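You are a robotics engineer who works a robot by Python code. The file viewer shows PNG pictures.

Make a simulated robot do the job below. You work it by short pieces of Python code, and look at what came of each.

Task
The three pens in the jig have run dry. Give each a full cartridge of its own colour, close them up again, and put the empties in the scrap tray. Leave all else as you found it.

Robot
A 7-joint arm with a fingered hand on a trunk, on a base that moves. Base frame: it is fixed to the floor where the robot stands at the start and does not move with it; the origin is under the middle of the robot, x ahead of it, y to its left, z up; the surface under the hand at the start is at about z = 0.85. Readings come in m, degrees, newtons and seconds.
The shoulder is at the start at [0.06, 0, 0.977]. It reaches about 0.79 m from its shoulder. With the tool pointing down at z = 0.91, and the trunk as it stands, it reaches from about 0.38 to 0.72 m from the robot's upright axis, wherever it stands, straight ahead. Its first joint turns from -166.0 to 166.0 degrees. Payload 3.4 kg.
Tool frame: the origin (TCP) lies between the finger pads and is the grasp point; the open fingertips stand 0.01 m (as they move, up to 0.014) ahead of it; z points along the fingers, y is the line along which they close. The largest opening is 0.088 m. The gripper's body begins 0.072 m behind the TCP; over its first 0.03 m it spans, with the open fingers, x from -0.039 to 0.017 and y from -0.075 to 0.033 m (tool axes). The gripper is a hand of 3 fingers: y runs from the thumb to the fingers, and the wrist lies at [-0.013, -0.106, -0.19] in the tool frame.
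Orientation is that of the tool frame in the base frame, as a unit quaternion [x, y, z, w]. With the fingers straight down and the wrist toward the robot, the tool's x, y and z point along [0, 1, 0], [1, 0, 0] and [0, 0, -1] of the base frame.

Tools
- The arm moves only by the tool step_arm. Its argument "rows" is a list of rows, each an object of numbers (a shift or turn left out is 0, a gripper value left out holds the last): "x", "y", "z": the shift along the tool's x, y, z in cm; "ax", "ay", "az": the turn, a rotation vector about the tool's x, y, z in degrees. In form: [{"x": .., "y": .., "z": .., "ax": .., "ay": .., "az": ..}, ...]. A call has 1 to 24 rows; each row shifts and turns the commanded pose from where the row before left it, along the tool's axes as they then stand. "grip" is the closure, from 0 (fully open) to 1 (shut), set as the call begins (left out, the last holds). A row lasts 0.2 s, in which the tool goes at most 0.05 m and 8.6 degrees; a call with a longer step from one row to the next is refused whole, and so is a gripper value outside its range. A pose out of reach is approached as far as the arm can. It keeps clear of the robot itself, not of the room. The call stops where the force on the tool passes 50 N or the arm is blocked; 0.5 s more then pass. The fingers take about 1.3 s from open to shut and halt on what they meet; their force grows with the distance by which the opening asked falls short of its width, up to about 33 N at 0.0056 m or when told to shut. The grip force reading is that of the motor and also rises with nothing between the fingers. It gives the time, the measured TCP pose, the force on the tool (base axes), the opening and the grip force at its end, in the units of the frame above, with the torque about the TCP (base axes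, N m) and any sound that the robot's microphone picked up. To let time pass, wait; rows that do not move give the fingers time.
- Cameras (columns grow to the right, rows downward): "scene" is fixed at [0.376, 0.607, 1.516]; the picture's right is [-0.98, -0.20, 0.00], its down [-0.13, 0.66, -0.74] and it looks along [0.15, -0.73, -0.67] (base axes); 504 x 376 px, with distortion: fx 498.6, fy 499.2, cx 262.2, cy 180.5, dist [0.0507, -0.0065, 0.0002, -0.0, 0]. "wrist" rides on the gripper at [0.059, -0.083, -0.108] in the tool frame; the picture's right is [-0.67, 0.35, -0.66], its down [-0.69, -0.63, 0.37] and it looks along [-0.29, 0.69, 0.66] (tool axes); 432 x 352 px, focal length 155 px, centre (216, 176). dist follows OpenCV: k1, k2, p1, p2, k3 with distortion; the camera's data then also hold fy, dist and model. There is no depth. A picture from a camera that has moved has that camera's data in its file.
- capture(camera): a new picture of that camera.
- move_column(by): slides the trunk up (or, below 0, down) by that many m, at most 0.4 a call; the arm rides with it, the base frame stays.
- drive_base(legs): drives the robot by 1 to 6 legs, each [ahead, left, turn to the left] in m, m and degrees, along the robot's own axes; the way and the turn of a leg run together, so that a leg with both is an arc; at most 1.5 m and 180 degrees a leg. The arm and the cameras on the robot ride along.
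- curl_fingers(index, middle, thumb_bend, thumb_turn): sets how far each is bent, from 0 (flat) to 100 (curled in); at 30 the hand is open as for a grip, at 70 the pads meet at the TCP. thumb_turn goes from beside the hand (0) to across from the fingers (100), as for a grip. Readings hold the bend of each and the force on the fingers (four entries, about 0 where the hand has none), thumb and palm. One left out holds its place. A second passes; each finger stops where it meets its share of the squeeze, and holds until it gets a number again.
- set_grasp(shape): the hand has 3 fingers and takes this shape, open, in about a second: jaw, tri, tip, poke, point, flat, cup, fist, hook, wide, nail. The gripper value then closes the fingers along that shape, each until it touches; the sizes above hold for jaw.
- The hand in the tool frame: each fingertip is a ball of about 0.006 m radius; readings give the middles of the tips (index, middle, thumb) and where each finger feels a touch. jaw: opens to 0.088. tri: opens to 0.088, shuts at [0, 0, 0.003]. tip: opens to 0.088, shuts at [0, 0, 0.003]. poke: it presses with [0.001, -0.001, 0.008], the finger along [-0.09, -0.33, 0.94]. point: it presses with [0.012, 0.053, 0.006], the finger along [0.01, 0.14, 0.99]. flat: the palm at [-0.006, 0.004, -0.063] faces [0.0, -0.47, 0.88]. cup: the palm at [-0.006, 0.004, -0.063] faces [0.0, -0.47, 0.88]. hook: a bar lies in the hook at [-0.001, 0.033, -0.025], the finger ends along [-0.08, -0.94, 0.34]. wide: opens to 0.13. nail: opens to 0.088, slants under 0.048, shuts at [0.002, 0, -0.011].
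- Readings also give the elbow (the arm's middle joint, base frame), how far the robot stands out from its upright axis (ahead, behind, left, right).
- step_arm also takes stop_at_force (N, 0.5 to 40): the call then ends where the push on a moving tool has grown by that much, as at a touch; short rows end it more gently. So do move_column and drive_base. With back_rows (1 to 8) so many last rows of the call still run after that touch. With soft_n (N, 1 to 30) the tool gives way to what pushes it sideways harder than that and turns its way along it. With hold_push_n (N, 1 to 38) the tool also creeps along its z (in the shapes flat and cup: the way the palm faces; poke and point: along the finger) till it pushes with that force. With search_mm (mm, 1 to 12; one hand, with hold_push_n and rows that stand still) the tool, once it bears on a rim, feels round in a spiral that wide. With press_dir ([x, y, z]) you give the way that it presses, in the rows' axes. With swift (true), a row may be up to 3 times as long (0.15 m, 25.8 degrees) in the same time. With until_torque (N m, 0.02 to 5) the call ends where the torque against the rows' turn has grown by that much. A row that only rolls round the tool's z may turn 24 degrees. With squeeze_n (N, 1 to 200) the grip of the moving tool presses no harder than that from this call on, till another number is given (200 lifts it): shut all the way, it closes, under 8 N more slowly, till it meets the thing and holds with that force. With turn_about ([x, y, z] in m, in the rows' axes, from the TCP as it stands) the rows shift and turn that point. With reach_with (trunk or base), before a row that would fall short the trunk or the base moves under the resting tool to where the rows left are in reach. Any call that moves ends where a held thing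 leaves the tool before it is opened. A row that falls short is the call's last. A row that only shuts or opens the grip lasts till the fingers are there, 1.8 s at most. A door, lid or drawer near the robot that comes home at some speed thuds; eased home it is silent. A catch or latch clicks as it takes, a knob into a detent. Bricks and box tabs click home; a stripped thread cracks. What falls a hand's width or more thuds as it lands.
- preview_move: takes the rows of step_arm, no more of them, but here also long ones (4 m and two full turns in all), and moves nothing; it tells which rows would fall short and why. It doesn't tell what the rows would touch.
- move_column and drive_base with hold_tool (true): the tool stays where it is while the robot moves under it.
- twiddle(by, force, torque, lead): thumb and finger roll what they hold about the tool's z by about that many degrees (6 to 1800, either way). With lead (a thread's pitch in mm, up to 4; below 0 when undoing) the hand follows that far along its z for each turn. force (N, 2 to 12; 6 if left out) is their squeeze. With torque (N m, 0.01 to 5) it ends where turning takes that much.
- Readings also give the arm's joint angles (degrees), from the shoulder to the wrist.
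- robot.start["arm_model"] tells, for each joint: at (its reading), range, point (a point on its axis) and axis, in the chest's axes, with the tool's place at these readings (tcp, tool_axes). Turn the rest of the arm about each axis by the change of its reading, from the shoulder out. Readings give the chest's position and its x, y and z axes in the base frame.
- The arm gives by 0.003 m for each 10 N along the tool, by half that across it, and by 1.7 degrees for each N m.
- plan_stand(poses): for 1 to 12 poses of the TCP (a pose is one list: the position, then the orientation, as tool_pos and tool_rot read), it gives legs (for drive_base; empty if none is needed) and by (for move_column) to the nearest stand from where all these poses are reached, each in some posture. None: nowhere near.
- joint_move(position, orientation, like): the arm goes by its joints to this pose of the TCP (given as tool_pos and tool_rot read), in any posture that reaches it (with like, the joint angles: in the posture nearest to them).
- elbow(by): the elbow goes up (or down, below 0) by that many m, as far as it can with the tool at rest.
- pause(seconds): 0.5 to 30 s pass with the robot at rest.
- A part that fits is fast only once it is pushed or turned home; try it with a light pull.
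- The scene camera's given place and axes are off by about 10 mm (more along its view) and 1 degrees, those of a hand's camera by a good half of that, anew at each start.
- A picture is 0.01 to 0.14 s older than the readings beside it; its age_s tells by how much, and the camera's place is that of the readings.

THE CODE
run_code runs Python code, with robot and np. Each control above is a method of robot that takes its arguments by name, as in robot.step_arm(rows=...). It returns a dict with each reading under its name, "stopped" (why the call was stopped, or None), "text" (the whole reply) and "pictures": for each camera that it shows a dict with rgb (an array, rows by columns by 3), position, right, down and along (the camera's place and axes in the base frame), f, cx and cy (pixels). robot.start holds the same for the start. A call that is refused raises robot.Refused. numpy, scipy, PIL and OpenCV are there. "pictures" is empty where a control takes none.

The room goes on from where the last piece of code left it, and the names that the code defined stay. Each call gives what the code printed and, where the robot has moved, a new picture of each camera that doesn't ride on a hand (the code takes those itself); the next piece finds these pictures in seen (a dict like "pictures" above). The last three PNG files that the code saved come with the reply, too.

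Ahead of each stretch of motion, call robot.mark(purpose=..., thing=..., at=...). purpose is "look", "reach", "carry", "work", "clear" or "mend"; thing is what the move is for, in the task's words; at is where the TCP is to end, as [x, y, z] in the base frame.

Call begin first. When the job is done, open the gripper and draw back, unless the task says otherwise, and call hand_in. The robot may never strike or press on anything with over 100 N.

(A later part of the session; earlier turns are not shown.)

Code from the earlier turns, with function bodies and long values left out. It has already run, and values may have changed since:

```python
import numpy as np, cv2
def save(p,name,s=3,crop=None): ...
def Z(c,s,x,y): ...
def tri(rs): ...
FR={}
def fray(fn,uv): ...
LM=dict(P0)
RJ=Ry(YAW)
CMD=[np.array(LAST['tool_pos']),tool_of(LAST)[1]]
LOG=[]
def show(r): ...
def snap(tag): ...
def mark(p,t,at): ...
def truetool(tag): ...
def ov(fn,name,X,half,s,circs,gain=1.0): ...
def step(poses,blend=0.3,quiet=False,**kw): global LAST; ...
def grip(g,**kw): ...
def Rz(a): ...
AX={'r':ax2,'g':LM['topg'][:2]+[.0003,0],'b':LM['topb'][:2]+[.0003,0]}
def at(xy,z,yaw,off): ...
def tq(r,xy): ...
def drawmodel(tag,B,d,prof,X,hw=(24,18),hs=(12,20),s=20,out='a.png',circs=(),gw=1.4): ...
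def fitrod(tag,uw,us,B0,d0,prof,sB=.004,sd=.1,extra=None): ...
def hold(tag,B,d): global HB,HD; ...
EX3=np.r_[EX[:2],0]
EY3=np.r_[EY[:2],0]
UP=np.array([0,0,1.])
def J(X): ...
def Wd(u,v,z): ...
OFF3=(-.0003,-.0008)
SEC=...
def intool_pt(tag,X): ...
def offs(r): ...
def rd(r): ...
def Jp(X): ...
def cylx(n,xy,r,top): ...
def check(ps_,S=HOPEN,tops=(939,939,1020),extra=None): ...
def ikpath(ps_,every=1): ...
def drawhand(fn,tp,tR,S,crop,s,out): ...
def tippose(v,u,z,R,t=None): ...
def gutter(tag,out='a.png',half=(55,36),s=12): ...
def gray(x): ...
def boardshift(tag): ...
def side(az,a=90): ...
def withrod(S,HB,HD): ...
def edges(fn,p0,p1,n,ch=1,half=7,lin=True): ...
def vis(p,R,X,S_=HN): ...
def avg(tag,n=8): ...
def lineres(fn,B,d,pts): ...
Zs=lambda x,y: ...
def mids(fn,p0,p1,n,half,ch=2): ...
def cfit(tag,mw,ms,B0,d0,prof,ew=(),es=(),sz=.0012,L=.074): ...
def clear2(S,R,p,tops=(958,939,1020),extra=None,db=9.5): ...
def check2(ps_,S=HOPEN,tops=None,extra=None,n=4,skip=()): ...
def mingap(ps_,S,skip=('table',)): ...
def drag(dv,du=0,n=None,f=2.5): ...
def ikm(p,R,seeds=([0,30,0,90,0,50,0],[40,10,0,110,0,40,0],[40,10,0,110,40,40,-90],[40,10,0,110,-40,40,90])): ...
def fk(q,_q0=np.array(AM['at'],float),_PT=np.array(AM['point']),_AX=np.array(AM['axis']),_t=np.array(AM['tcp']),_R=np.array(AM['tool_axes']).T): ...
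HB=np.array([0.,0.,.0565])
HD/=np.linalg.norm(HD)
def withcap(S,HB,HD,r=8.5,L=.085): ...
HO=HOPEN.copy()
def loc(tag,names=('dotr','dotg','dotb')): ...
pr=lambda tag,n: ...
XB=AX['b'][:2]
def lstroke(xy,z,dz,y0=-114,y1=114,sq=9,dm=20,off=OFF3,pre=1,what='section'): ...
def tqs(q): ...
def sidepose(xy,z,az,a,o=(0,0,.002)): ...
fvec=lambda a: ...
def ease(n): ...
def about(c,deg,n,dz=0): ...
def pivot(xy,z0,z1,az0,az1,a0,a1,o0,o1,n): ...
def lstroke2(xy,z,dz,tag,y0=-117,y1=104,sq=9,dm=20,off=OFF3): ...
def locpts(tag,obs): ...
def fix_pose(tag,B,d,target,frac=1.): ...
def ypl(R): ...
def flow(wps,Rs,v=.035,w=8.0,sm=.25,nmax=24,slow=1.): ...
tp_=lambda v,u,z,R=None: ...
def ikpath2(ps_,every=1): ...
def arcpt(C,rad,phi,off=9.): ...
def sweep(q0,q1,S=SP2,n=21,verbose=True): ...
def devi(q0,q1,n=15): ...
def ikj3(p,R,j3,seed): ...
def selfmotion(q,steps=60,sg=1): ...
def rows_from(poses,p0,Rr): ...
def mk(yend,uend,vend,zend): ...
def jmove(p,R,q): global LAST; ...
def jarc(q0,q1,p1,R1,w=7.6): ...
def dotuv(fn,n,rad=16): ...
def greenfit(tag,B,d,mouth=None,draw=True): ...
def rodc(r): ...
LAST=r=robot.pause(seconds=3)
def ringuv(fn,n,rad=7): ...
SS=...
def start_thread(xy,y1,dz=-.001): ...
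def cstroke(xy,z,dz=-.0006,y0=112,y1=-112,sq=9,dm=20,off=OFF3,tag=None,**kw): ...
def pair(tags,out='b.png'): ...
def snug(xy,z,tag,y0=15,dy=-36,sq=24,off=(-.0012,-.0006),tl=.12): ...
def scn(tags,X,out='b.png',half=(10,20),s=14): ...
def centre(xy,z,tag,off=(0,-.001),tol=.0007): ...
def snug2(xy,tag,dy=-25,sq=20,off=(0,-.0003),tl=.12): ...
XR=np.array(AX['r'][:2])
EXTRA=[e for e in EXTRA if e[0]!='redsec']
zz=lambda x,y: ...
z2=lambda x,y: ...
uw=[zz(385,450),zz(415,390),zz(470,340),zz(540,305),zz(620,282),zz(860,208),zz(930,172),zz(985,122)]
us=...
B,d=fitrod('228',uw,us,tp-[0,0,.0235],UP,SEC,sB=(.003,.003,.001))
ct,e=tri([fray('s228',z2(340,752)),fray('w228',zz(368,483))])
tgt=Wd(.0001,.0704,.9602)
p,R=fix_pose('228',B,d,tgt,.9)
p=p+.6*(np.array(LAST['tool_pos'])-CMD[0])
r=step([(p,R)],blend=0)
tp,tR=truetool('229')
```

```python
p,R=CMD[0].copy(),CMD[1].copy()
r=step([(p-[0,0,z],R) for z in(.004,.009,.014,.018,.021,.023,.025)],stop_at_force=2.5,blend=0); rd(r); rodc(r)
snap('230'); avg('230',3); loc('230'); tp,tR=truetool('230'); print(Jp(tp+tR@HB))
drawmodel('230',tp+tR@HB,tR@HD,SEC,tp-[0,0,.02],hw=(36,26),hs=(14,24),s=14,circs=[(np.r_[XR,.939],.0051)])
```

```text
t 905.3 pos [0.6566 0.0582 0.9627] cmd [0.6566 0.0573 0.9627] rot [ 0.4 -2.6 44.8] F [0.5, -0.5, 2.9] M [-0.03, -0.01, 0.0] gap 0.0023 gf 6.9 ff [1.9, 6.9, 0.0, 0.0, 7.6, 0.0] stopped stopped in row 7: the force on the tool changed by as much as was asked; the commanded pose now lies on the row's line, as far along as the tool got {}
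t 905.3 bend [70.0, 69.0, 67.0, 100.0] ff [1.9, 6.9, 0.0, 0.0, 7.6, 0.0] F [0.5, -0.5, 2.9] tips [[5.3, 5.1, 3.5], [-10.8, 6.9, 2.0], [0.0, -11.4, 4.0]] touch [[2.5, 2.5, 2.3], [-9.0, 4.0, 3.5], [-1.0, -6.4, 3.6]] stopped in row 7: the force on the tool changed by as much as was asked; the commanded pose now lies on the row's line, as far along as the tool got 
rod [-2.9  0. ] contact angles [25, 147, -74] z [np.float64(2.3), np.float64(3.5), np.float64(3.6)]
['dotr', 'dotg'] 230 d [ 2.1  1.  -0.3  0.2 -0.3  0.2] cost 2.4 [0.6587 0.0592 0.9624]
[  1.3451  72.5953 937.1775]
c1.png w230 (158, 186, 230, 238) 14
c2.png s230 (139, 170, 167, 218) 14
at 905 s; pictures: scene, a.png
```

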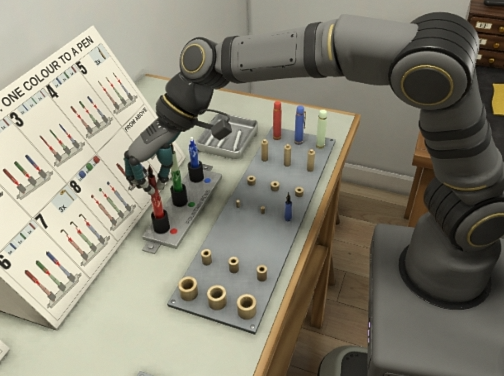

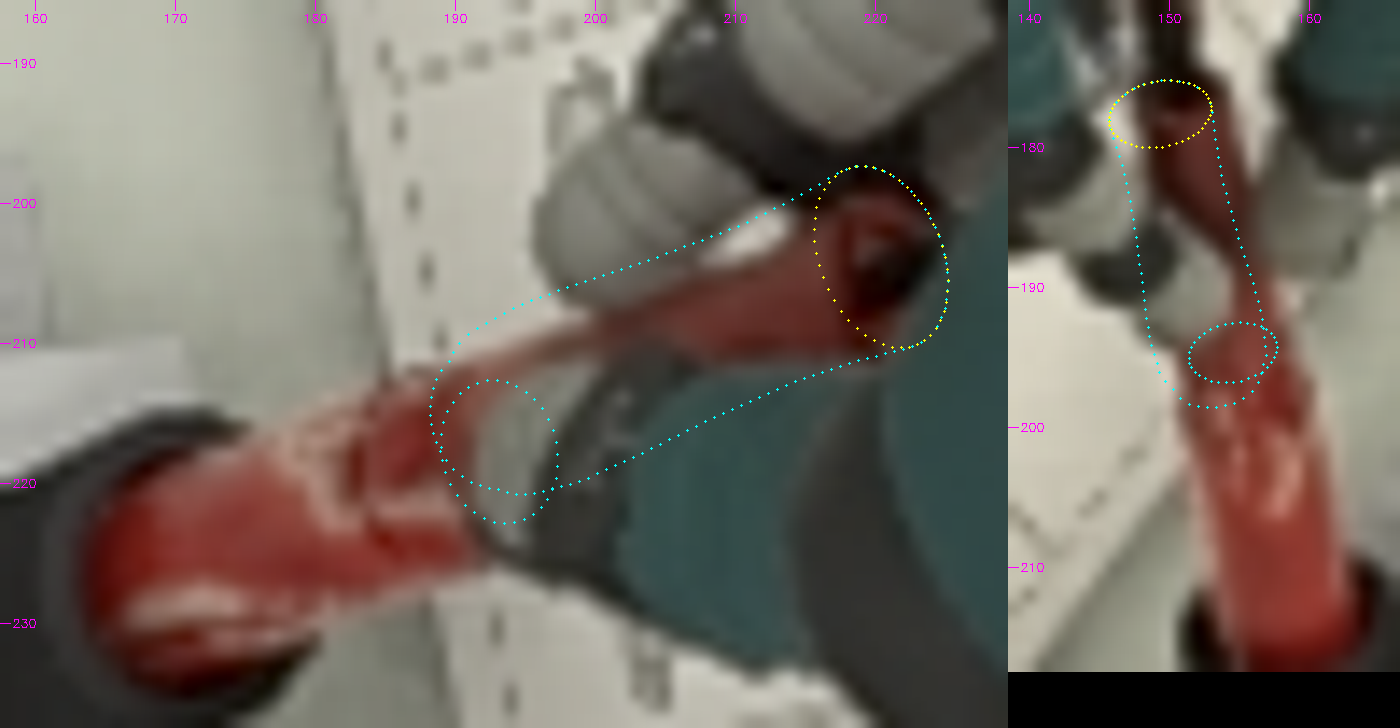

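```python
mark('work','red pen section: screw on',np.r_[XR,.958])
ps_=start_thread(XR,-100,dz=-.0005); print(len(ps_)); g=check2(ps_,HO,skip=('pen0',),n=3); g2=check2([at(XR,.957,y,OFF3) for y in range(-112,113,8)],HO,skip=('pen0',),n=3); assert min(g,g2)>8
snap('231a')
r=step(ps_,blend=0); rd(r); print(tq(r,XR),r['joint angles'])
snap('231')
if np.linalg.norm(r['wrist_force'])<8 and not r['stopped']:
    r=cstroke(XR,.9595,tag='232',y1=-108)
pair(['231a','231','232a','232'],'c.png'); scn(['231a','231','232o','232'],np.r_[XR,.975],half=(12,22))
```

```text
20
[(17.8, 'pen1', [7, 36, -24], 19), (57.9, 'sock0', [0, -22, 2], 9), (65.8, 'board', [62, -95, -122], 19)]
[(16.8, 'pen1', [-9, 36, -24], 4), (52.2, 'board', [62, -95, -122], 0), (53.4, 'sock0', [0, -22, 2], 10)]
t 909.8 pos [0.6622 0.0528 0.9617] cmd [0.6612 0.0544 0.9622] rot [  -0.1   -0.1 -100. ] F [0.5, -4.1, 1.3] M [-0.02, 0.03, 0.04] gap 0.0023 gf 6.3 ff [4.6, 7.1, 0.0, 0.0, 5.4, 0.0] stopped None {}
t 909.8 bend [70.0, 67.0, 67.0, 100.0] ff [4.6, 7.1, 0.0, 0.0, 5.4, 0.0] F [0.5, -4.1, 1.3] tips [[5.3, 6.0, 3.5], [-9.8, 8.6, 3.8], [0.6, -10.3, 1.5]] touch [[2.5, 3.1, 3.7], [-8.2, 5.1, 4.1], [-1.1, -5.4, 2.9]] None 
('torque about pen 0.026', 'F tool', array([ 1.8,  3.7, -1.3]), 'pen in tool', array([-4.3, -0.9])) [-36.5, 62.9, -72.0, 41.2, 21.8, 107.3, 97.6]
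open (914.0, [-0.1, 0.2, -0.7], None, False, [-0.2, -0.3]) shut [-0.8, 0.1, 0.1] [4.9, 0.5, 4.1] 0.0052
    918.6 [0.6591, 0.0535, 0.9586] -108 [-1.6, -2.4, 0.5] [7.8, 4.3, 6.5] [[5, 6, 5], [-9, 6, 3], [-1, -11, 2]] torque about pen 0.016 None False  [-31  65 -68  33  22 114 106]
at 919 s; pictures: scene, c.png, b.png
```

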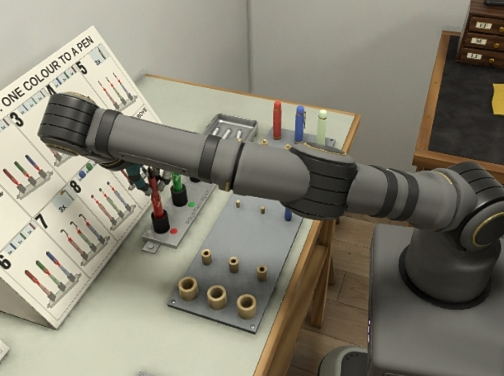

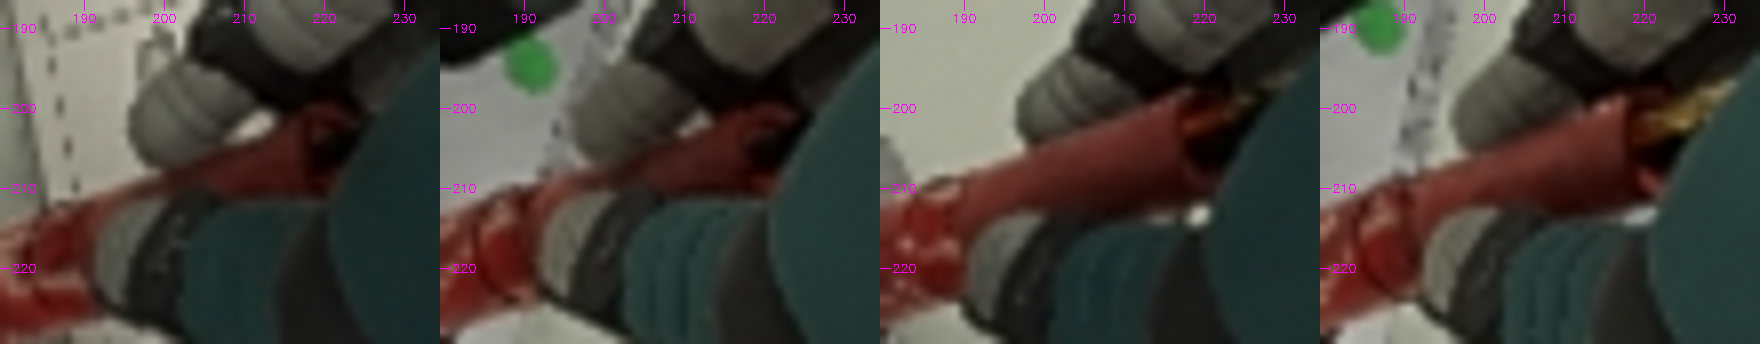

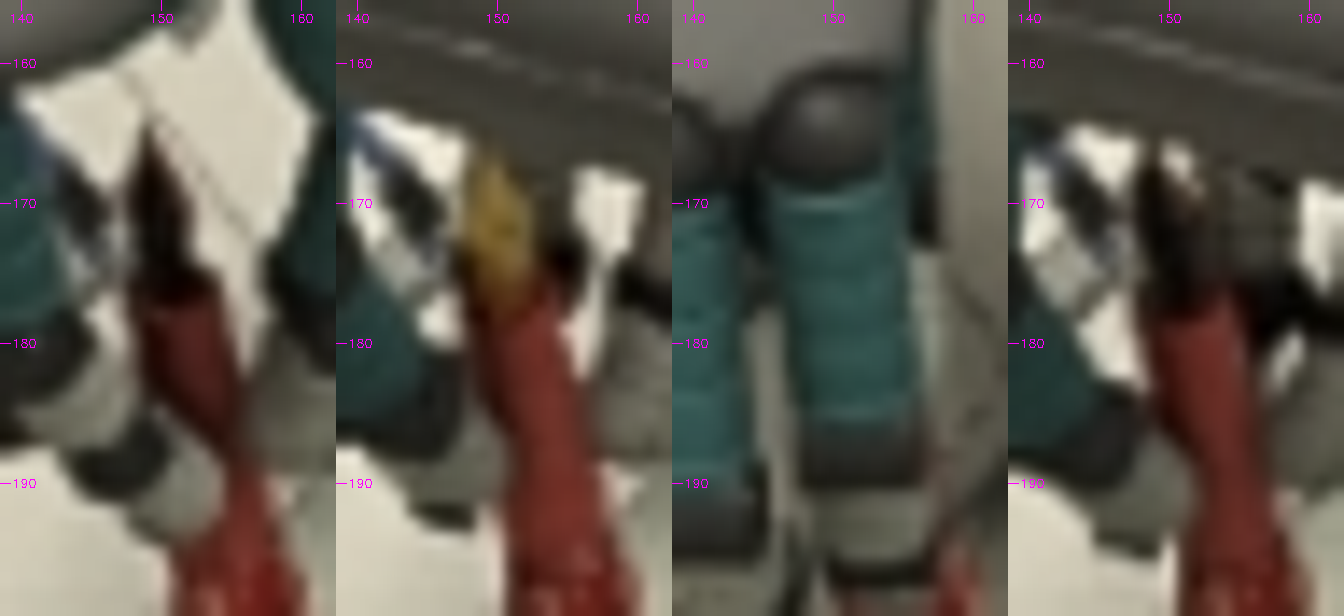

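```python
for i,t in enumerate(('233','234','235','236')):
    r=cstroke(XR,.9592-.0004*i,tag=t,y0=113,y1=-106)
    if r['stopped'] or np.linalg.norm(r['wrist_force'])>8: break
pair(['233a','233','234a','234'],'a.png'); pair(['235a','235','236a','236'],'c.png')
scn(['231','233','234','235','236'],np.r_[XR,.975],half=(12,22))
```

```text
open (922.4, [-0.8, -0.1, 0.2], None, False, [-1.3, -1.0]) shut [-0.5, -0.7, 0.5] [6.4, 0.8, 6.9] 0.0028
    926.9 [0.6591, 0.0544, 0.958] -106 [-0.9, 2.3, 0.0] [8.3, 2.7, 9.4] [[5, 8, 4], [-10, 6, 4], [-1, -10, 2]] torque about pen 0.011 None False  [-33  64 -69  37  22 111 104]
open (931.0, [-0.4, 0.8, -0.3], None, False, [0.1, 0.1]) shut [-0.9, -0.8, 0.2] [6.7, 1.1, 7.8] 0.0028
    936.2 [0.6577, 0.0538, 0.9578] -106 [1.8, 0.7, 2.5] [8.7, 2.1, 9.9] [[6, 6, 4], [-8, 6, 3], [-1, -12, 3]] torque about pen 0.052 None False  [-33  63 -68  37  20 111 104]
open (940.3, [-0.6, 0.4, -0.2], None, False, [0.4, -0.9]) shut [-1.5, -2.7, 0.5] [6.0, 2.0, 9.3] 0.0034
    945.8 [0.6587, 0.0552, 0.9559] -106 [2.2, 0.2, 0.8] [6.9, 2.5, 9.3] [[6, 8, 4], [-10, 6, 2], [1, -10, 3]] torque about pen -0.010 None False  [-33  63 -65  37  19 111 105]
open (949.9, [0.3, -0.2, 0.1], None, False, [1.8, 0.7]) shut [-1.9, -0.2, 0.4] [7.1, 1.3, 7.4] 0.0009
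    954.4 [0.6578, 0.055, 0.9569] -106 [0.6, -0.3, 1.4] [9.7, 4.1, 8.6] [[7, 7, 4], [-9, 6, 4], [1, -10, 3]] torque about pen -0.010 None False  [-33  62 -64  38  17 111 106]
at 954 s; pictures: scene, a.png, c.png, b.png
```

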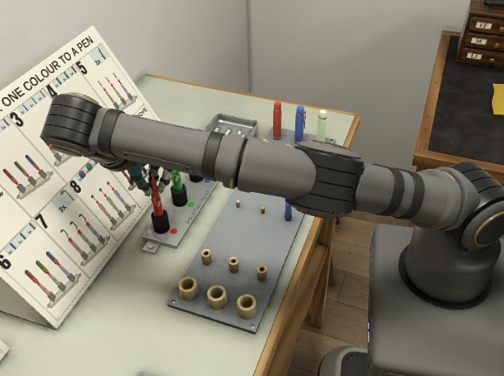

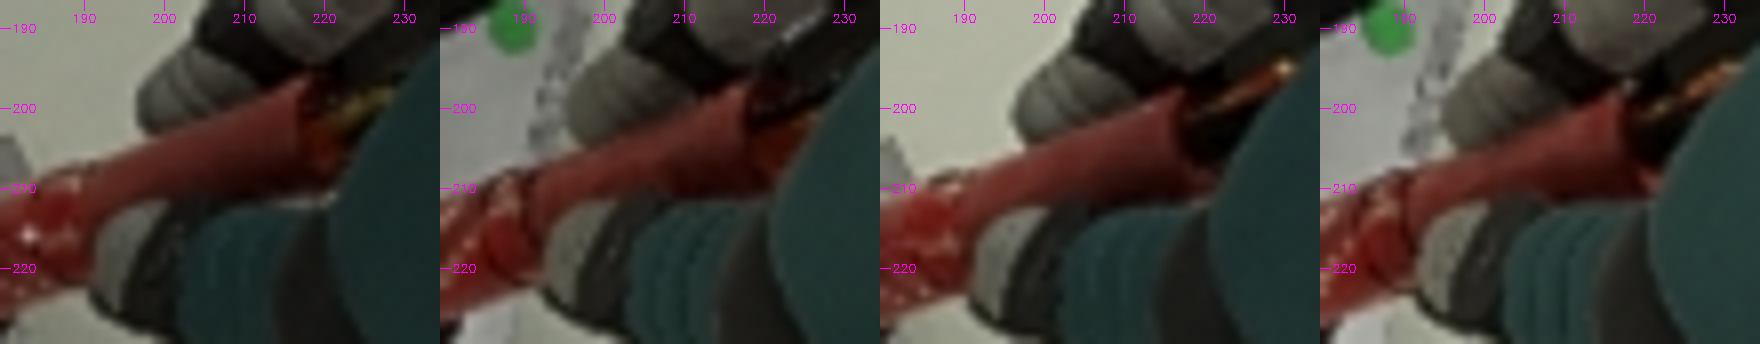

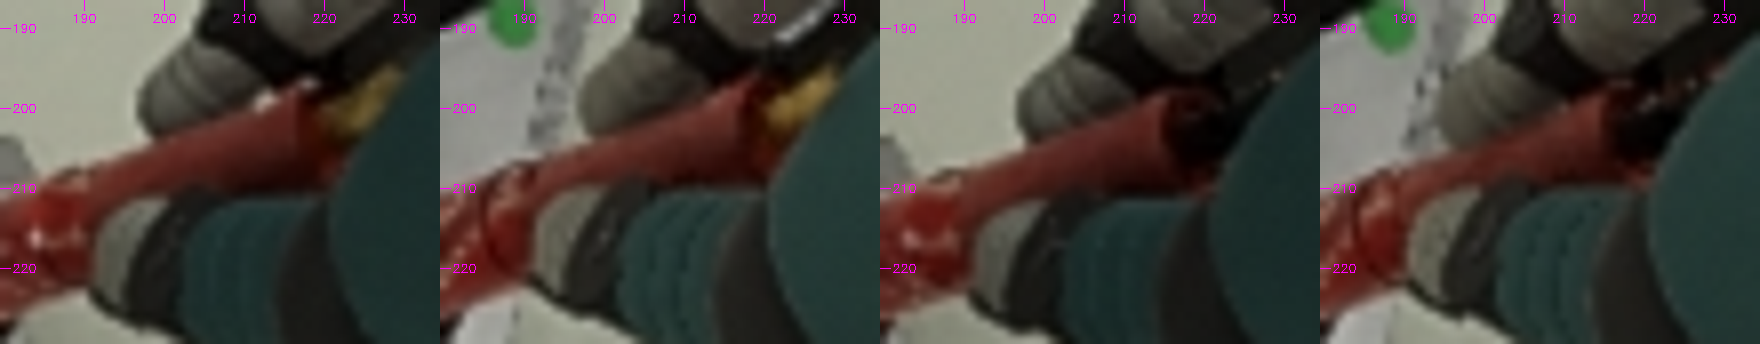

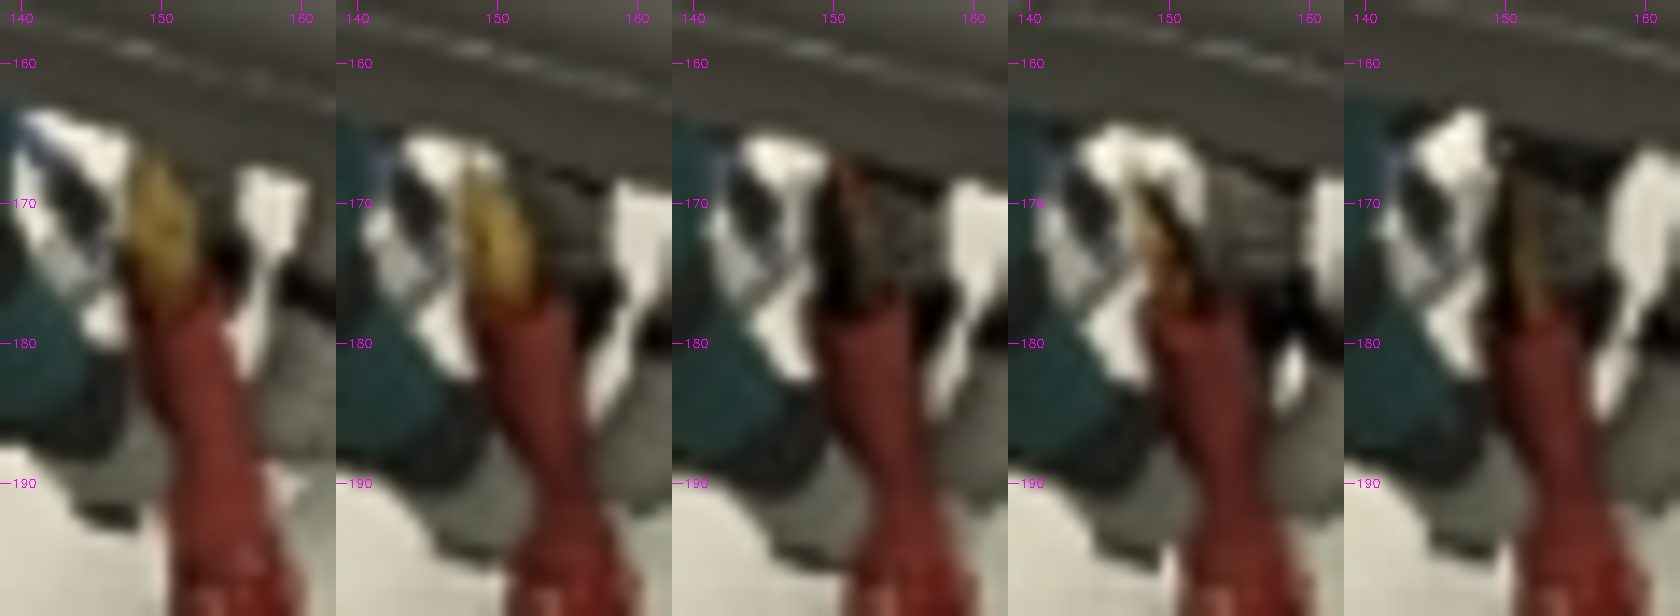

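```python
r=cstroke(XR,.9578,tag='237',y0=113,y1=-106,sq=10)
pair(['237a','237'],'c.png'); scn(['231a','231','236','237'],np.r_[XR,.975],half=(12,22))
```

```text
open (958.5, [-0.2, -0.2, -0.1], None, False, [-1.1, -0.6]) shut [-1.6, -1.1, -0.3] [4.2, 1.3, 6.7] 0.0057
    963.0 [0.6584, 0.0547, 0.956] -106 [2.9, -0.9, 0.4] [9.0, 3.2, 9.4] [[5, 7, 4], [-10, 6, 3], [1, -12, 2]] torque about pen 0.031 None False  [-32  62 -62  38  16 111 106]
at 963 s; pictures: scene, c.png, b.png
```

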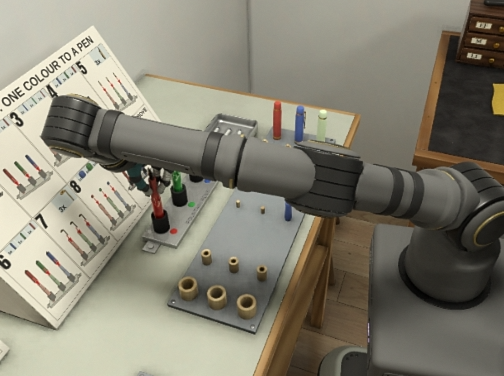

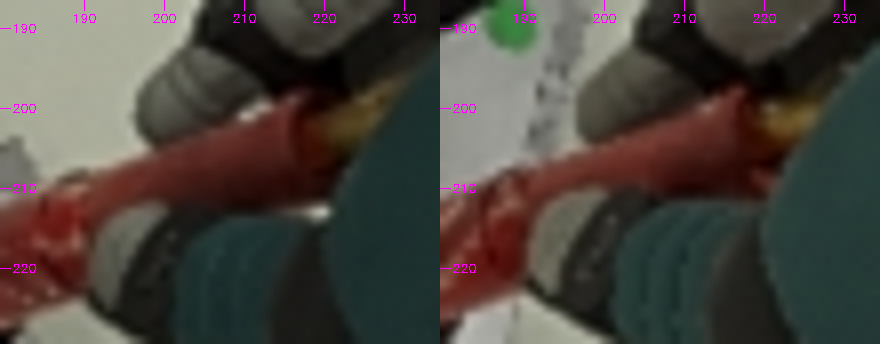

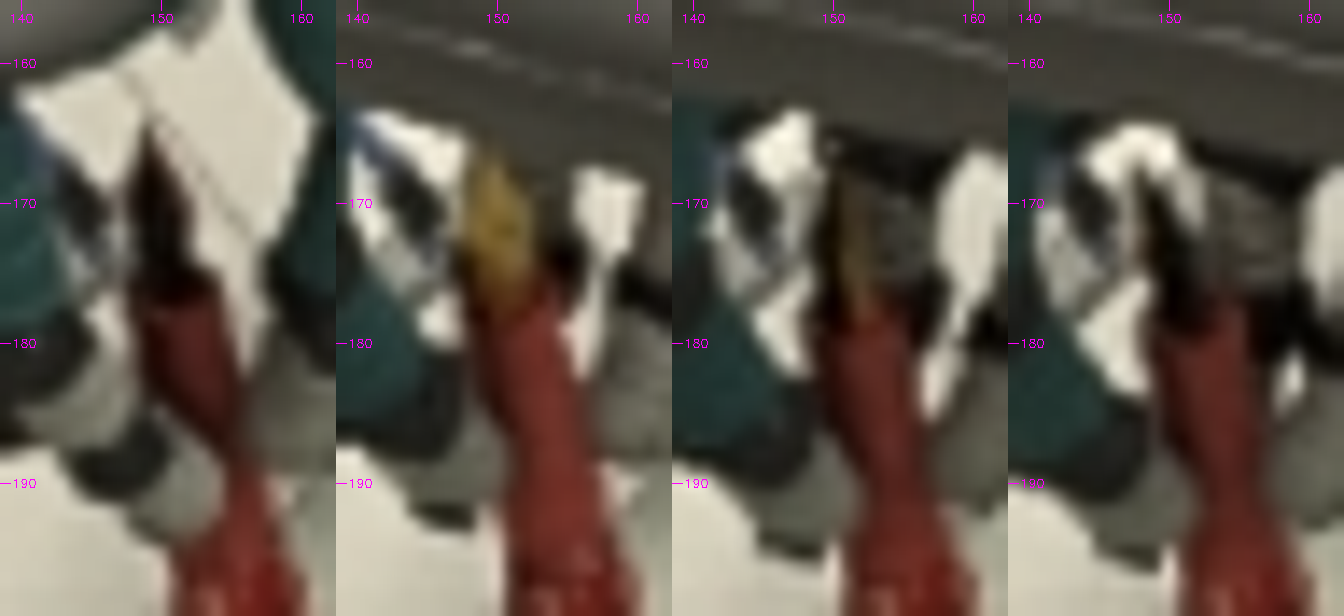

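```python
r=cstroke(XR,.9575,tag='238',y0=110,y1=-15,sq=10,dm=14,dz=-.0003,off=(-.0003,-.0006))
pair(['238a','238'],'c.png'); scn(['231a','237','238'],np.r_[XR,.975],half=(12,22))
```

```text
open (967.0, [-0.1, -1.0, -0.9], None, False, [-0.5, -1.7]) shut [0.6, -0.7, -0.4] [3.5, 2.4, 5.9] 0.0062
    971.3 [0.6599, 0.0561, 0.957] -15 [4.4, 3.5, 0.2] [9.7, 8.0, 5.9] [[5, 5, 3], [-10, 7, 6], [1, -10, 2]] torque about pen 0.091 None False  [-56  19 -56  99  -4  37  33]
at 971 s; pictures: scene, c.png, b.png
```

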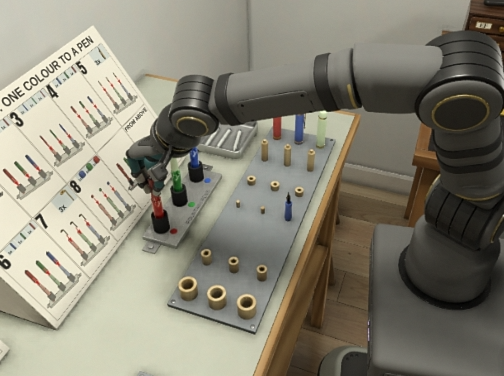

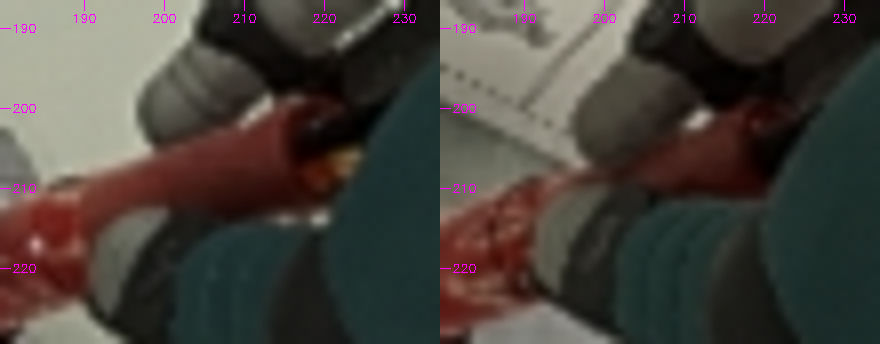

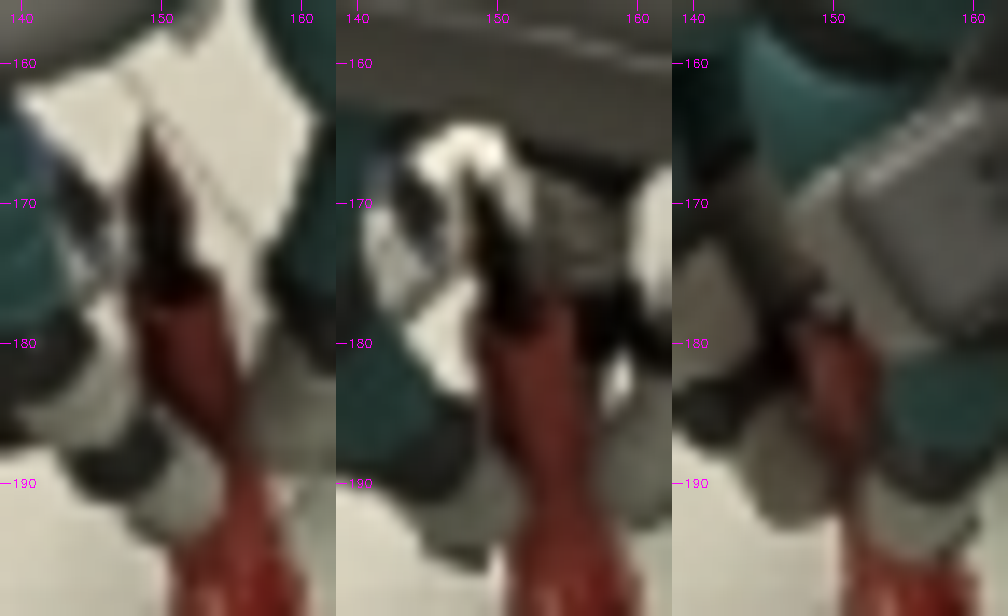

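```python
TOPS=[996,996,958]
mark('clear','red pen section',CMD[0]+[0,0,.06])
r=grip(.72); rd(r); snap('239')
sp=LM['sp3']
pg,Rg=at(sp[:2],.8815,75,(-.0003,-.0003))
mark('reach','blue pen section',pg)
ps_=flow([np.r_[CMD[0][:2],1.024],np.r_[CMD[0][:2]-.07*EX3[:2]-.02*EY3[:2],1.02],np.r_[pg[:2]+.02*EX3[:2],.975],np.r_[pg[:2],.935],pg],[Rz(0)@RJ,Rz(30)@RJ,Rz(72)@RJ,Rg,Rg],v=.03)
g=check2(ps_,HO,n=4); check2(ps_[3:11],HO,n=2); ikpath2(ps_,5); assert g>4
r=step(ps_); print(r['joint angles'])
snap('240'); avg('240',3); FR['w240']['d']=np.zeros(6)
locpts('240',[(n,ringuv('w240',n,k)) for n,k in(('sr1',7),('sr2',9),('sr3',12),('ring3',8))]+[('dotb',dotuv('w240','dotb',10))])
drawmodel('240',np.r_[sp[:2],.8588],UP,SEC,np.r_[sp[:2],.878],hw=(32,24),hs=(14,24),s=14); intool_pt('240',np.r_[sp[:2],.879])
save(FR['s240']['p'],'b.png',6,(130,120,230,250))
```

```text
t 973.2 pos [0.6601 0.055  0.9569] cmd [0.659  0.0556 0.9572] rot [  0.6  -0.5 -15.3] F [-0.7, 0.1, 0.6] M [-0.01, -0.01, 0.02] gap 0.0253 gf 0.2 ff [0.0, 0.0, 0.0, 0.0, 0.0, 0.0] stopped None {}
t 973.2 bend [58.0, 59.0, 58.0, 100.0] ff [0.0, 0.0, 0.0, 0.0, 0.0, 0.0] F [-0.7, 0.1, 0.6] tips [[4.8, 19.3, 2.4], [-9.1, 18.5, 3.8], [-0.2, -19.7, 2.3]] touch [] None 
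rows 17 max turn 7.8 shift 2.9
[(7.5, 'pen0', [0, -22, 2], 1), (8.6, 'blusec', [-9, 19, 2], 15), (16.5, 'plate', [5, 21, 2], 16), (23.5, 'table', [5, 21, 2], 16)]
[(18.7, 'pen0', [5, 21, 2], 1), (49.8, 'pen1', [-9, 19, 2], 1)]
0 [-55  18 -55  98  -4  39  30] 0.0
5 [-50  -4 -50 104   8  43 -18] 0.0
10 [-55 -30 -62 118   6  57 -62] 0.0
15 [-59 -39 -75 133  -1  52 -80] 0.0
16 [-60 -39 -77 133  -1  51 -81] 0.0
t 977.2 pos [ 0.443  -0.0054  0.8812] cmd [ 0.4438 -0.0053  0.8814] rot [-0.2  0.  74.8] F [-0.2, -0.2, 0.3] M [0.03, 0.0, -0.01] gap 0.025 gf 0.1 ff [0.1, 0.1, 0.0, 0.0, 0.1, 0.0] stopped None {}
[-57.9, -34.3, -77.1, 133.5, 4.3, 50.4, -86.2]
240 d [1.3 0.1 0.5 3.1 1.6 0.5] res [-0.1  0.1  0.1  0.4  0.  -0.1  0.2 -0.  -0.1 -0.7]
c1.png w240 (173, 186, 237, 234) 14
c2.png s240 (273, 186, 301, 234) 14
in tool [-0.2 -0.4  2.7]
at 977 s; pictures: scene, a.png, b.png
```

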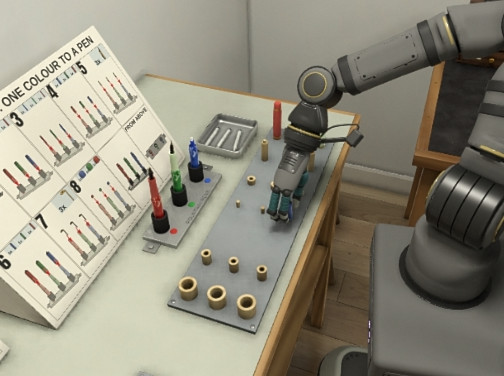

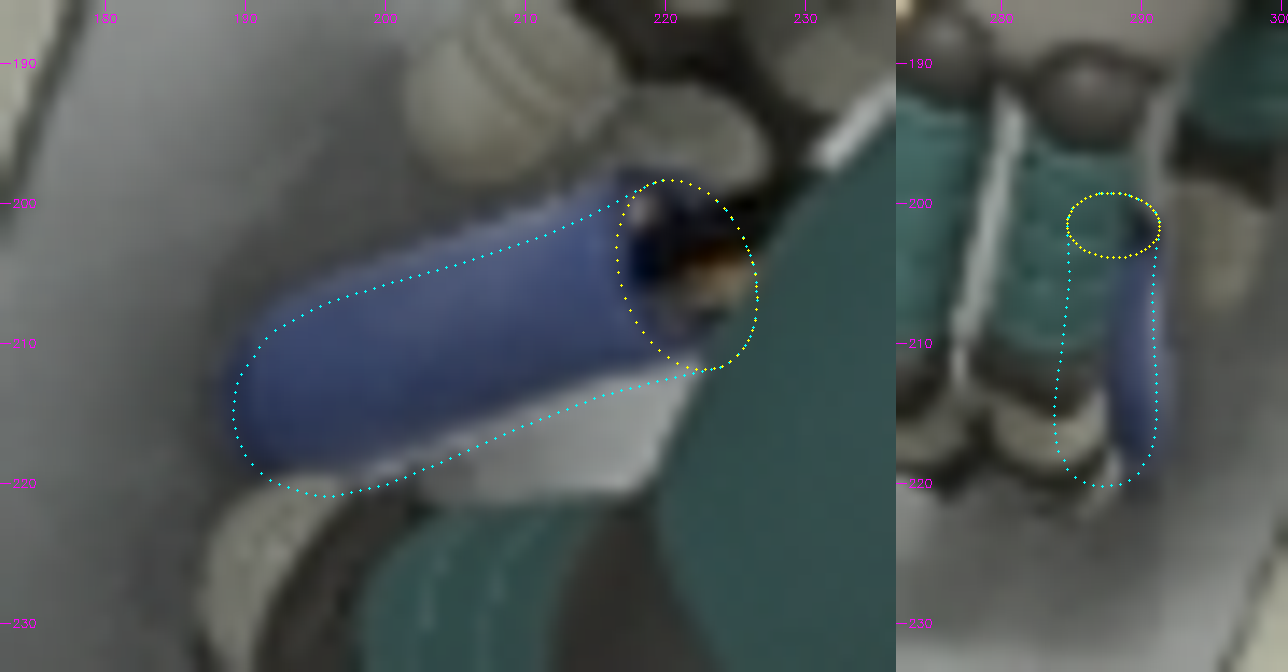

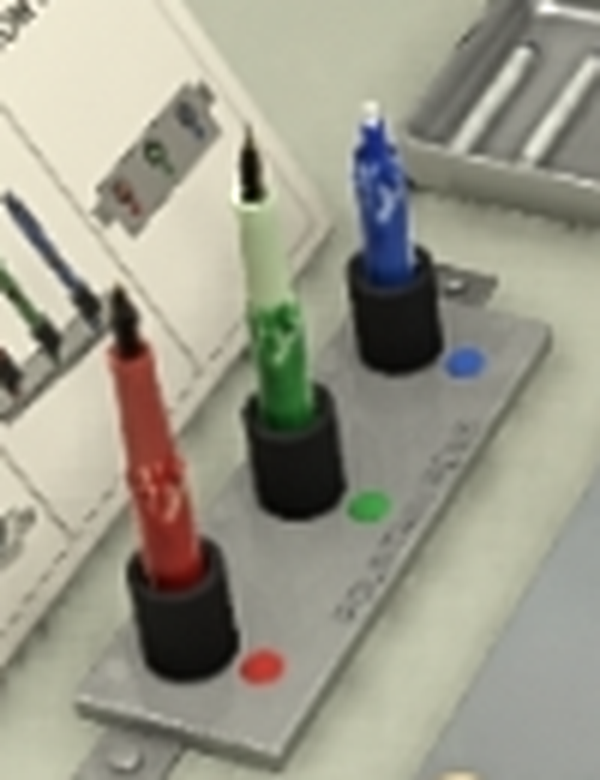

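```python
zz=lambda x,y:Z((173,186),14,x,y); z2=lambda x,y:Z((273,186),14,x-896,y)
uw=[zz(220,400),zz(245,320),zz(330,270),zz(450,235),zz(570,195),zz(630,167),zz(280,472),zz(420,440),zz(530,400),zz(620,370),zz(700,350)]
us=[z2(1172,400),z2(1168,450),z2(1165,300),z2(1130,488)]
B,d=fitrod('240',uw,us,np.r_[sp[:2],.858],UP,SEC,sB=(.002,.002,.001),sd=.02); e=intool_pt('240',B+.02*d)
dl=np.r_[e[:2]-np.array([-.0005,0]),0]; print(dl)
ph,Rh=at(XB,.987,45,(-.001,0))
keep=CMD[0].copy(); CMD[0]=CMD[0]+[0,0,.023]
tst=flow([np.r_[CMD[0][:2]+.01*EX3[:2],.95],np.r_[ph[:2]-.065*EX3[:2],.998],ph+[0,0,.01],ph],[CMD[1],Rz(48)@RJ,Rh,Rh],v=.03); CMD[0]=keep
ikpath2(tst+[at(XB,.957,y,OFF3) for y in list(range(45,-118,-12))+list(range(-117,105,12))],5)
if np.abs(dl).max()<.004:
    r=step([(CMD[0]+CMD[1]@dl*.85,CMD[1])],blend=0,squeeze_n=6.5)
    r=grip(1.0,squeeze_n=6.5); rd(r); rodc(r)
```

```text
B [ 0.4424 -0.0046  0.8593] lean deg [ 0.3 -0.7] res [-0.2  0.   0.3  0.3  0.1 -0.   0.2 -0.2  0.2  0.2  0.   0.1  0.  -0.1 -0.2] sd [0.37 0.32 0.65 0.76 0.57]
in tool [ 1.8 -0.4  2.4]
[ 0.0023 -0.0004  0.    ]
rows 11 max turn 5.6 shift 2.9
0 [-54 -35 -70 130   5  56 -82] 0.0
5 [-71 -24 -86 106  10  58 -68] 0.0
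10 [-107  -34 -112   84   -3   56  -50] 0.0
15 [-120  -12 -131  103  -14   32    7] 0.0
20 [-151  -21 -147   90  -51   70   92] 0.0
25 [-162  -47 -147   52  -51  112  129] 0.0
30 [-141  -21 -135   93  -55   67   89] 0.0
35 [-101  -23 -106  103  -30   36   12] 0.0
40 [-108  -59  -93   77  -30   70  -53] 0.0
43 [-128  -67  -94   48  -32  101  -85] 0.0
t 977.8 pos [ 0.4409 -0.0039  0.8801] cmd [ 0.4419 -0.0048  0.8814] rot [-0.2  0.  74.8] F [0.0, -0.2, 0.1] M [0.02, 0.02, -0.03] gap 0.025 gf 0.0 ff [0.1, 0.1, 0.1, 0.0, 0.1, 0.0] stopped None {}
t 979.5 pos [ 0.441  -0.004   0.8801] cmd [ 0.4419 -0.0048  0.8814] rot [-0.2  0.  74.8] F [0.4, 0.6, 0.5] M [0.0, 0.0, 0.05] gap 0.0069 gf 4.6 ff [1.6, 2.2, 0.0, 0.0, 3.4, 0.1] stopped None {}
t 979.5 bend [70.0, 68.0, 65.0, 100.0] ff [1.6, 2.2, 0.0, 0.0, 3.4, 0.1] F [0.4, 0.6, 0.5] tips [[4.6, 6.1, 2.7], [-9.3, 8.2, 3.3], [1.3, -10.4, 1.4]] touch [[1.1, 2.8, 3.2], [-6.8, 4.5, 4.1], [-1.2, -6.8, 1.7]] None 
rod [-2.7 -0.3] contact angles [39, 131, -77] z [np.float64(3.2), np.float64(4.1), np.float64(1.7)]
at 979 s; pictures: scene
```

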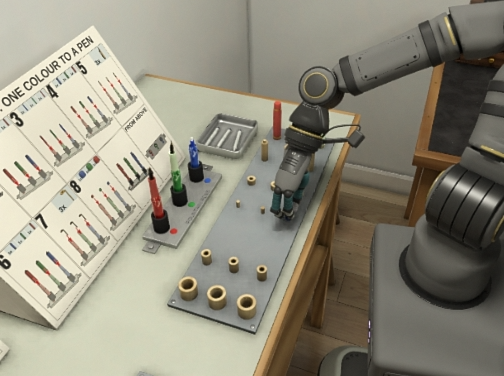

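```python
mark('carry','blue pen section',np.r_[XB,.962])
r=step([(CMD[0]+[0,0,z],CMD[1]) for z in(.006,.015,.026)],stop_at_force=4); rd(r)
EXTRA=[e for e in EXTRA if e[0]!='blusec']
assert not r['stopped'] and r['finger forces'][4]>2
print(r['joint angles'],r['elbow'])
LAST=r=robot.elbow(by=.06); LOG.append(r); show(r); print(r['joint angles'],r['elbow']); rodc(r)
ph,Rh=at(XB,.987,45,(-.001,0))
ps_=flow([np.r_[CMD[0][:2]+.01*EX3[:2]-.003*EY3[:2],.95],np.r_[ph[:2]-.065*EX3[:2],.998],ph+[0,0,.01],ph],[CMD[1],Rz(48)@RJ,Rh,Rh],v=.03)
g=check2(ps_[1:],SS,n=4,skip=('pen2',)); ikpath2(ps_,5)
```

```text
t 981.8 pos [ 0.4408 -0.0053  0.9067] cmd [ 0.4416 -0.005   0.9072] rot [-0.2  0.  74.8] F [0.4, -0.6, -0.1] M [-0.02, -0.01, 0.01] gap 0.008 gf 4.8 ff [1.4, 2.5, 0.0, 0.2, 3.7, 0.0] stopped None {}
t 981.8 bend [70.0, 68.0, 64.0, 100.0] ff [1.4, 2.5, 0.0, 0.2, 3.7, 0.0] F [0.4, -0.6, -0.1] tips [[4.6, 6.1, 2.7], [-9.2, 8.3, 3.6], [-0.4, -10.8, 2.0]] touch [[0.7, 3.4, 3.0], [-7.0, 5.4, 4.4], [-1.5, -6.6, 2.2]] None 
[-53.1, -34.9, -70.3, 131.5, 4.6, 55.0, -83.1] [0.1165, -0.1027, 1.1981]
t 983.1 pos [ 0.4413 -0.0049  0.9066] cmd [ 0.4416 -0.005   0.9072] rot [-0.1 -0.1 74.8] F [0.3, 0.4, 0.1] M [0.01, 0.02, 0.0] gap 0.008 gf 4.8 ff [1.4, 2.6, 0.1, 0.0, 3.6, 0.0] stopped None {}
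[-31.1, -15.7, -55.9, 131.3, 27.9, 60.2, -103.9] [0.1379, -0.0212, 1.2298]
rod [-2.5 -0.3] contact angles [46, 132, -76] z [np.float64(3.0), np.float64(3.4), np.float64(1.8)]
rows 11 max turn 5.5 shift 2.9
[(29.4, 'pen1', [6, 32, -10], 7), (54.6, 'plate', [-1, 0, 17], 0), (61.6, 'table', [-1, 0, 17], 0), (67.5, 'sock2', [-1, 0, 17], 9)]
0 [ -31  -17  -55  130   27   61 -102] 0.0
5 [-29   2 -59 106  41  68 -90] 0.0
10 [-15  27 -54  84  59  73 -84] 0.0
at 983 s; pictures: scene
```

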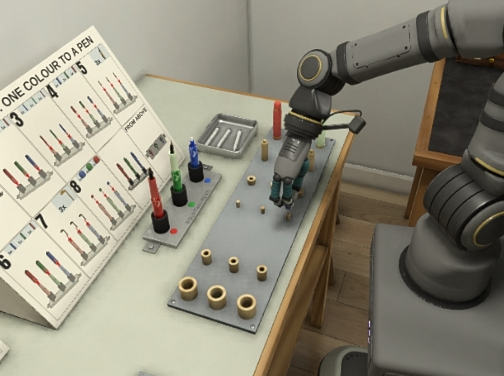

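```python
assert g>10
r=step(ps_); rd(r); rodc(r); print(r['joint angles'])
snap('241'); avg('241',4); loc('241')
ov('s241','a.png',np.r_[XB,.975],(12,22),24,[],0.9); ov('w241','b.png',np.r_[XB,.975],(26,18),22,[],1.3)
```

```text
t 986.2 pos [ 0.6338 -0.082   0.9866] cmd [ 0.6341 -0.0818  0.9869] rot [ 0.1 -0.1 44.9] F [0.4, 0.4, -0.8] M [-0.01, -0.02, 0.02] gap 0.0063 gf 4.1 ff [1.1, 3.3, 0.0, 0.0, 3.8, 0.1] stopped None {}
t 986.2 bend [70.0, 68.0, 65.0, 100.0] ff [1.1, 3.3, 0.0, 0.0, 3.8, 0.1] F [0.4, 0.4, -0.8] tips [[4.6, 6.1, 2.7], [-8.9, 8.0, 3.9], [-0.4, -10.8, 2.0]] touch [[2.1, 2.7, 5.0], [-7.3, 4.3, 3.9], [-0.5, -7.6, 2.2]] None 
rod [-2.3 -0.6] contact angles [37, 136, -76] z [np.float64(5.0), np.float64(3.9), np.float64(2.2)]
[-14.8, 27.4, -54.7, 83.8, 60.0, 74.0, -84.8]
['dotr', 'dotg', 'dotb'] 241 d [ 0.7 -1.6 -0.3 -0.3 -0.2 -0.2] cost 1.6 [ 0.6345 -0.0836  0.9863]
a.png s241 (177, 107, 201, 151) 24
b.png w241 (172, 194, 224, 230) 22
at 986 s; pictures: scene, a.png, b.png
```

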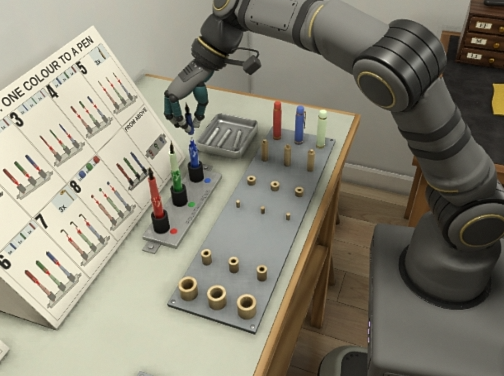

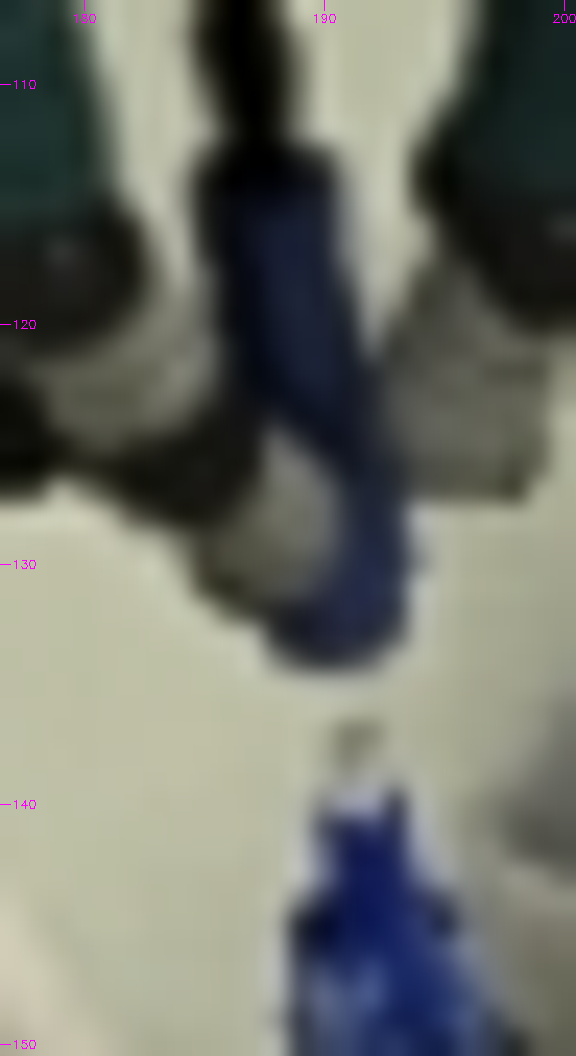

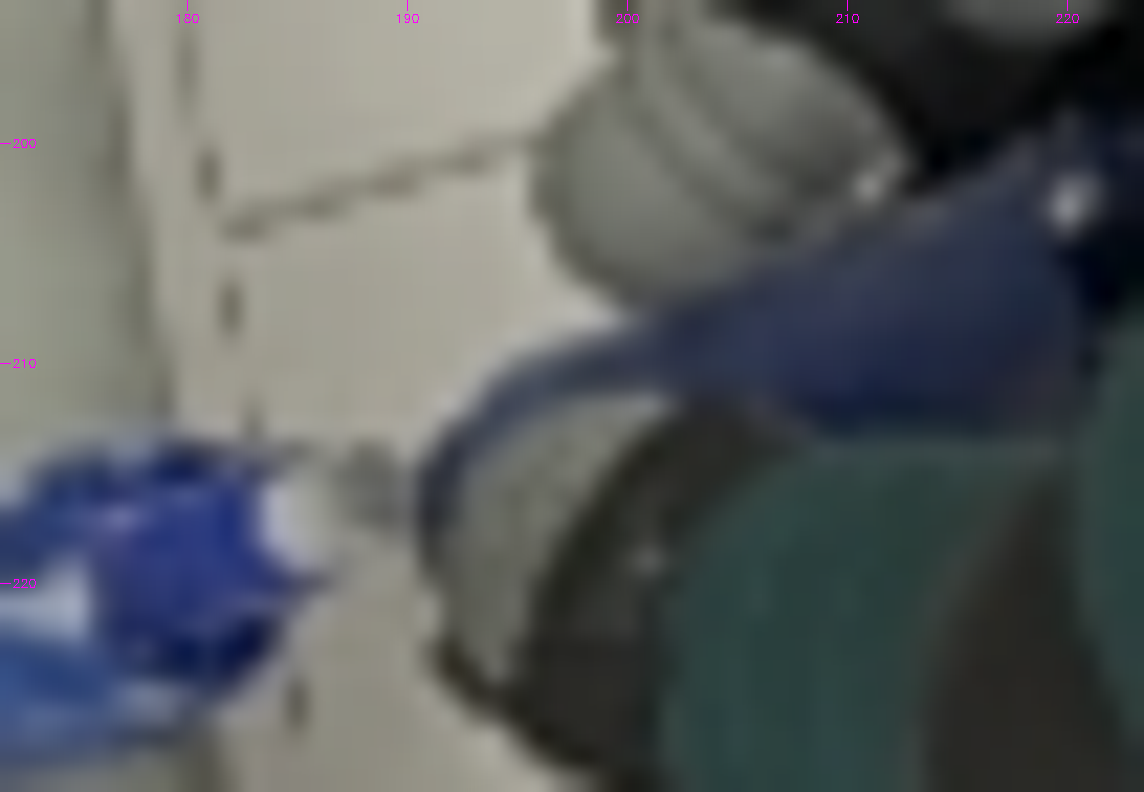

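```python
zz=lambda x,y:Z((172,194),22,x,y); z2=lambda x,y:Z((177,107),24,x,y)
uw=[zz(412,500),zz(425,450),zz(480,385),zz(540,345),zz(610,325),zz(850,232),zz(930,200),zz(1010,150)]
us=[z2(420,560),z2(410,630),z2(345,260),z2(362,330),z2(340,170),z2(268,655),z2(320,673),z2(370,666),z2(190,200),z2(200,280)]
tp,tR=truetool('241')
B,d=fitrod('241',uw,us,tp-[0,0,.021],UP,SEC,sB=(.003,.003,.0015)); hold('241',B,d); print(Jp(B))
ct,e=tri([fray('s241',z2(357,738)),fray('w241',zz(372,485))]); print('tip',Jp(ct),e)
drawmodel('241',B,d,SEC,tp-[0,0,.02],hw=(36,26),hs=(14,24),s=14,circs=[(np.r_[XB,.939],.0051),(np.r_[XB,.9575],.0025)],out='b.png')
tgt=np.r_[(ct[:2]+XB)/2,.9602]
p,R=fix_pose('241',B,d,tgt,.9); p=p+.6*(np.array(LAST['tool_pos'])-CMD[0]); print(np.round((p-CMD[0])*1000,1))
assert np.linalg.norm(p-CMD[0])<.009
r=step([(p,R)],blend=0); rodc(r)
snap('242'); avg('242',3); loc('242'); tp,tR=truetool('242'); print(Jp(tp+tR@HB))
drawmodel('242',np.r_[tgt],UP,SEC,tp-[0,0,.02],hw=(36,26),hs=(14,24),s=14,circs=[(np.r_[XB,.939],.0051),(ct,.0025)])
```

```text
B [ 0.6356 -0.0856  0.9649] lean deg [1.1 2.3] res [-0.2  0.  -0.   0.2 -0.2  0.  -0.1  0.1  0.3  0.2 -0.2  0.   0.   0.3  0.   0.  -0.2  0.2] sd [0.46 0.26 0.54 0.82 0.48]
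in tool: foot [-2.3 -0.3 21.4] axis [ 0.023  0.041 -0.999]
[  0.774  -72.6817 964.9133]
tip [ -1.4798 -69.1749 958.0757] [np.float64(0.0002915147240932303), np.float64(0.00029151472409323214)]
c1.png w241 (157, 189, 229, 241) 14
c2.png s241 (176, 108, 204, 156) 14
[-1.8  2.5 -4.8]
t 987.0 pos [ 0.6334 -0.0803  0.9838] cmd [ 0.6323 -0.0793  0.982 ] rot [ 1.7 -1.8 44.8] F [0.2, 0.3, -0.2] M [-0.03, 0.0, -0.02] gap 0.0064 gf 4.4 ff [1.1, 3.2, 0.0, 0.0, 3.8, 0.0] stopped None {}
rod [-2.6  0.1] contact angles [35, 138, -73] z [np.float64(4.9), np.float64(4.0), np.float64(2.0)]
['dotr', 'dotg', 'dotb'] 242 d [-0.8 -1.  -0.8 -0.4  0.2  0.1] cost 1.4 [ 0.6326 -0.0813  0.983 ]
[ -1.3259 -69.9238 961.5229]
c1.png w242 (158, 190, 230, 242) 14
c2.png s242 (177, 111, 205, 159) 14
at 987 s; pictures: scene, b.png, a.png
```

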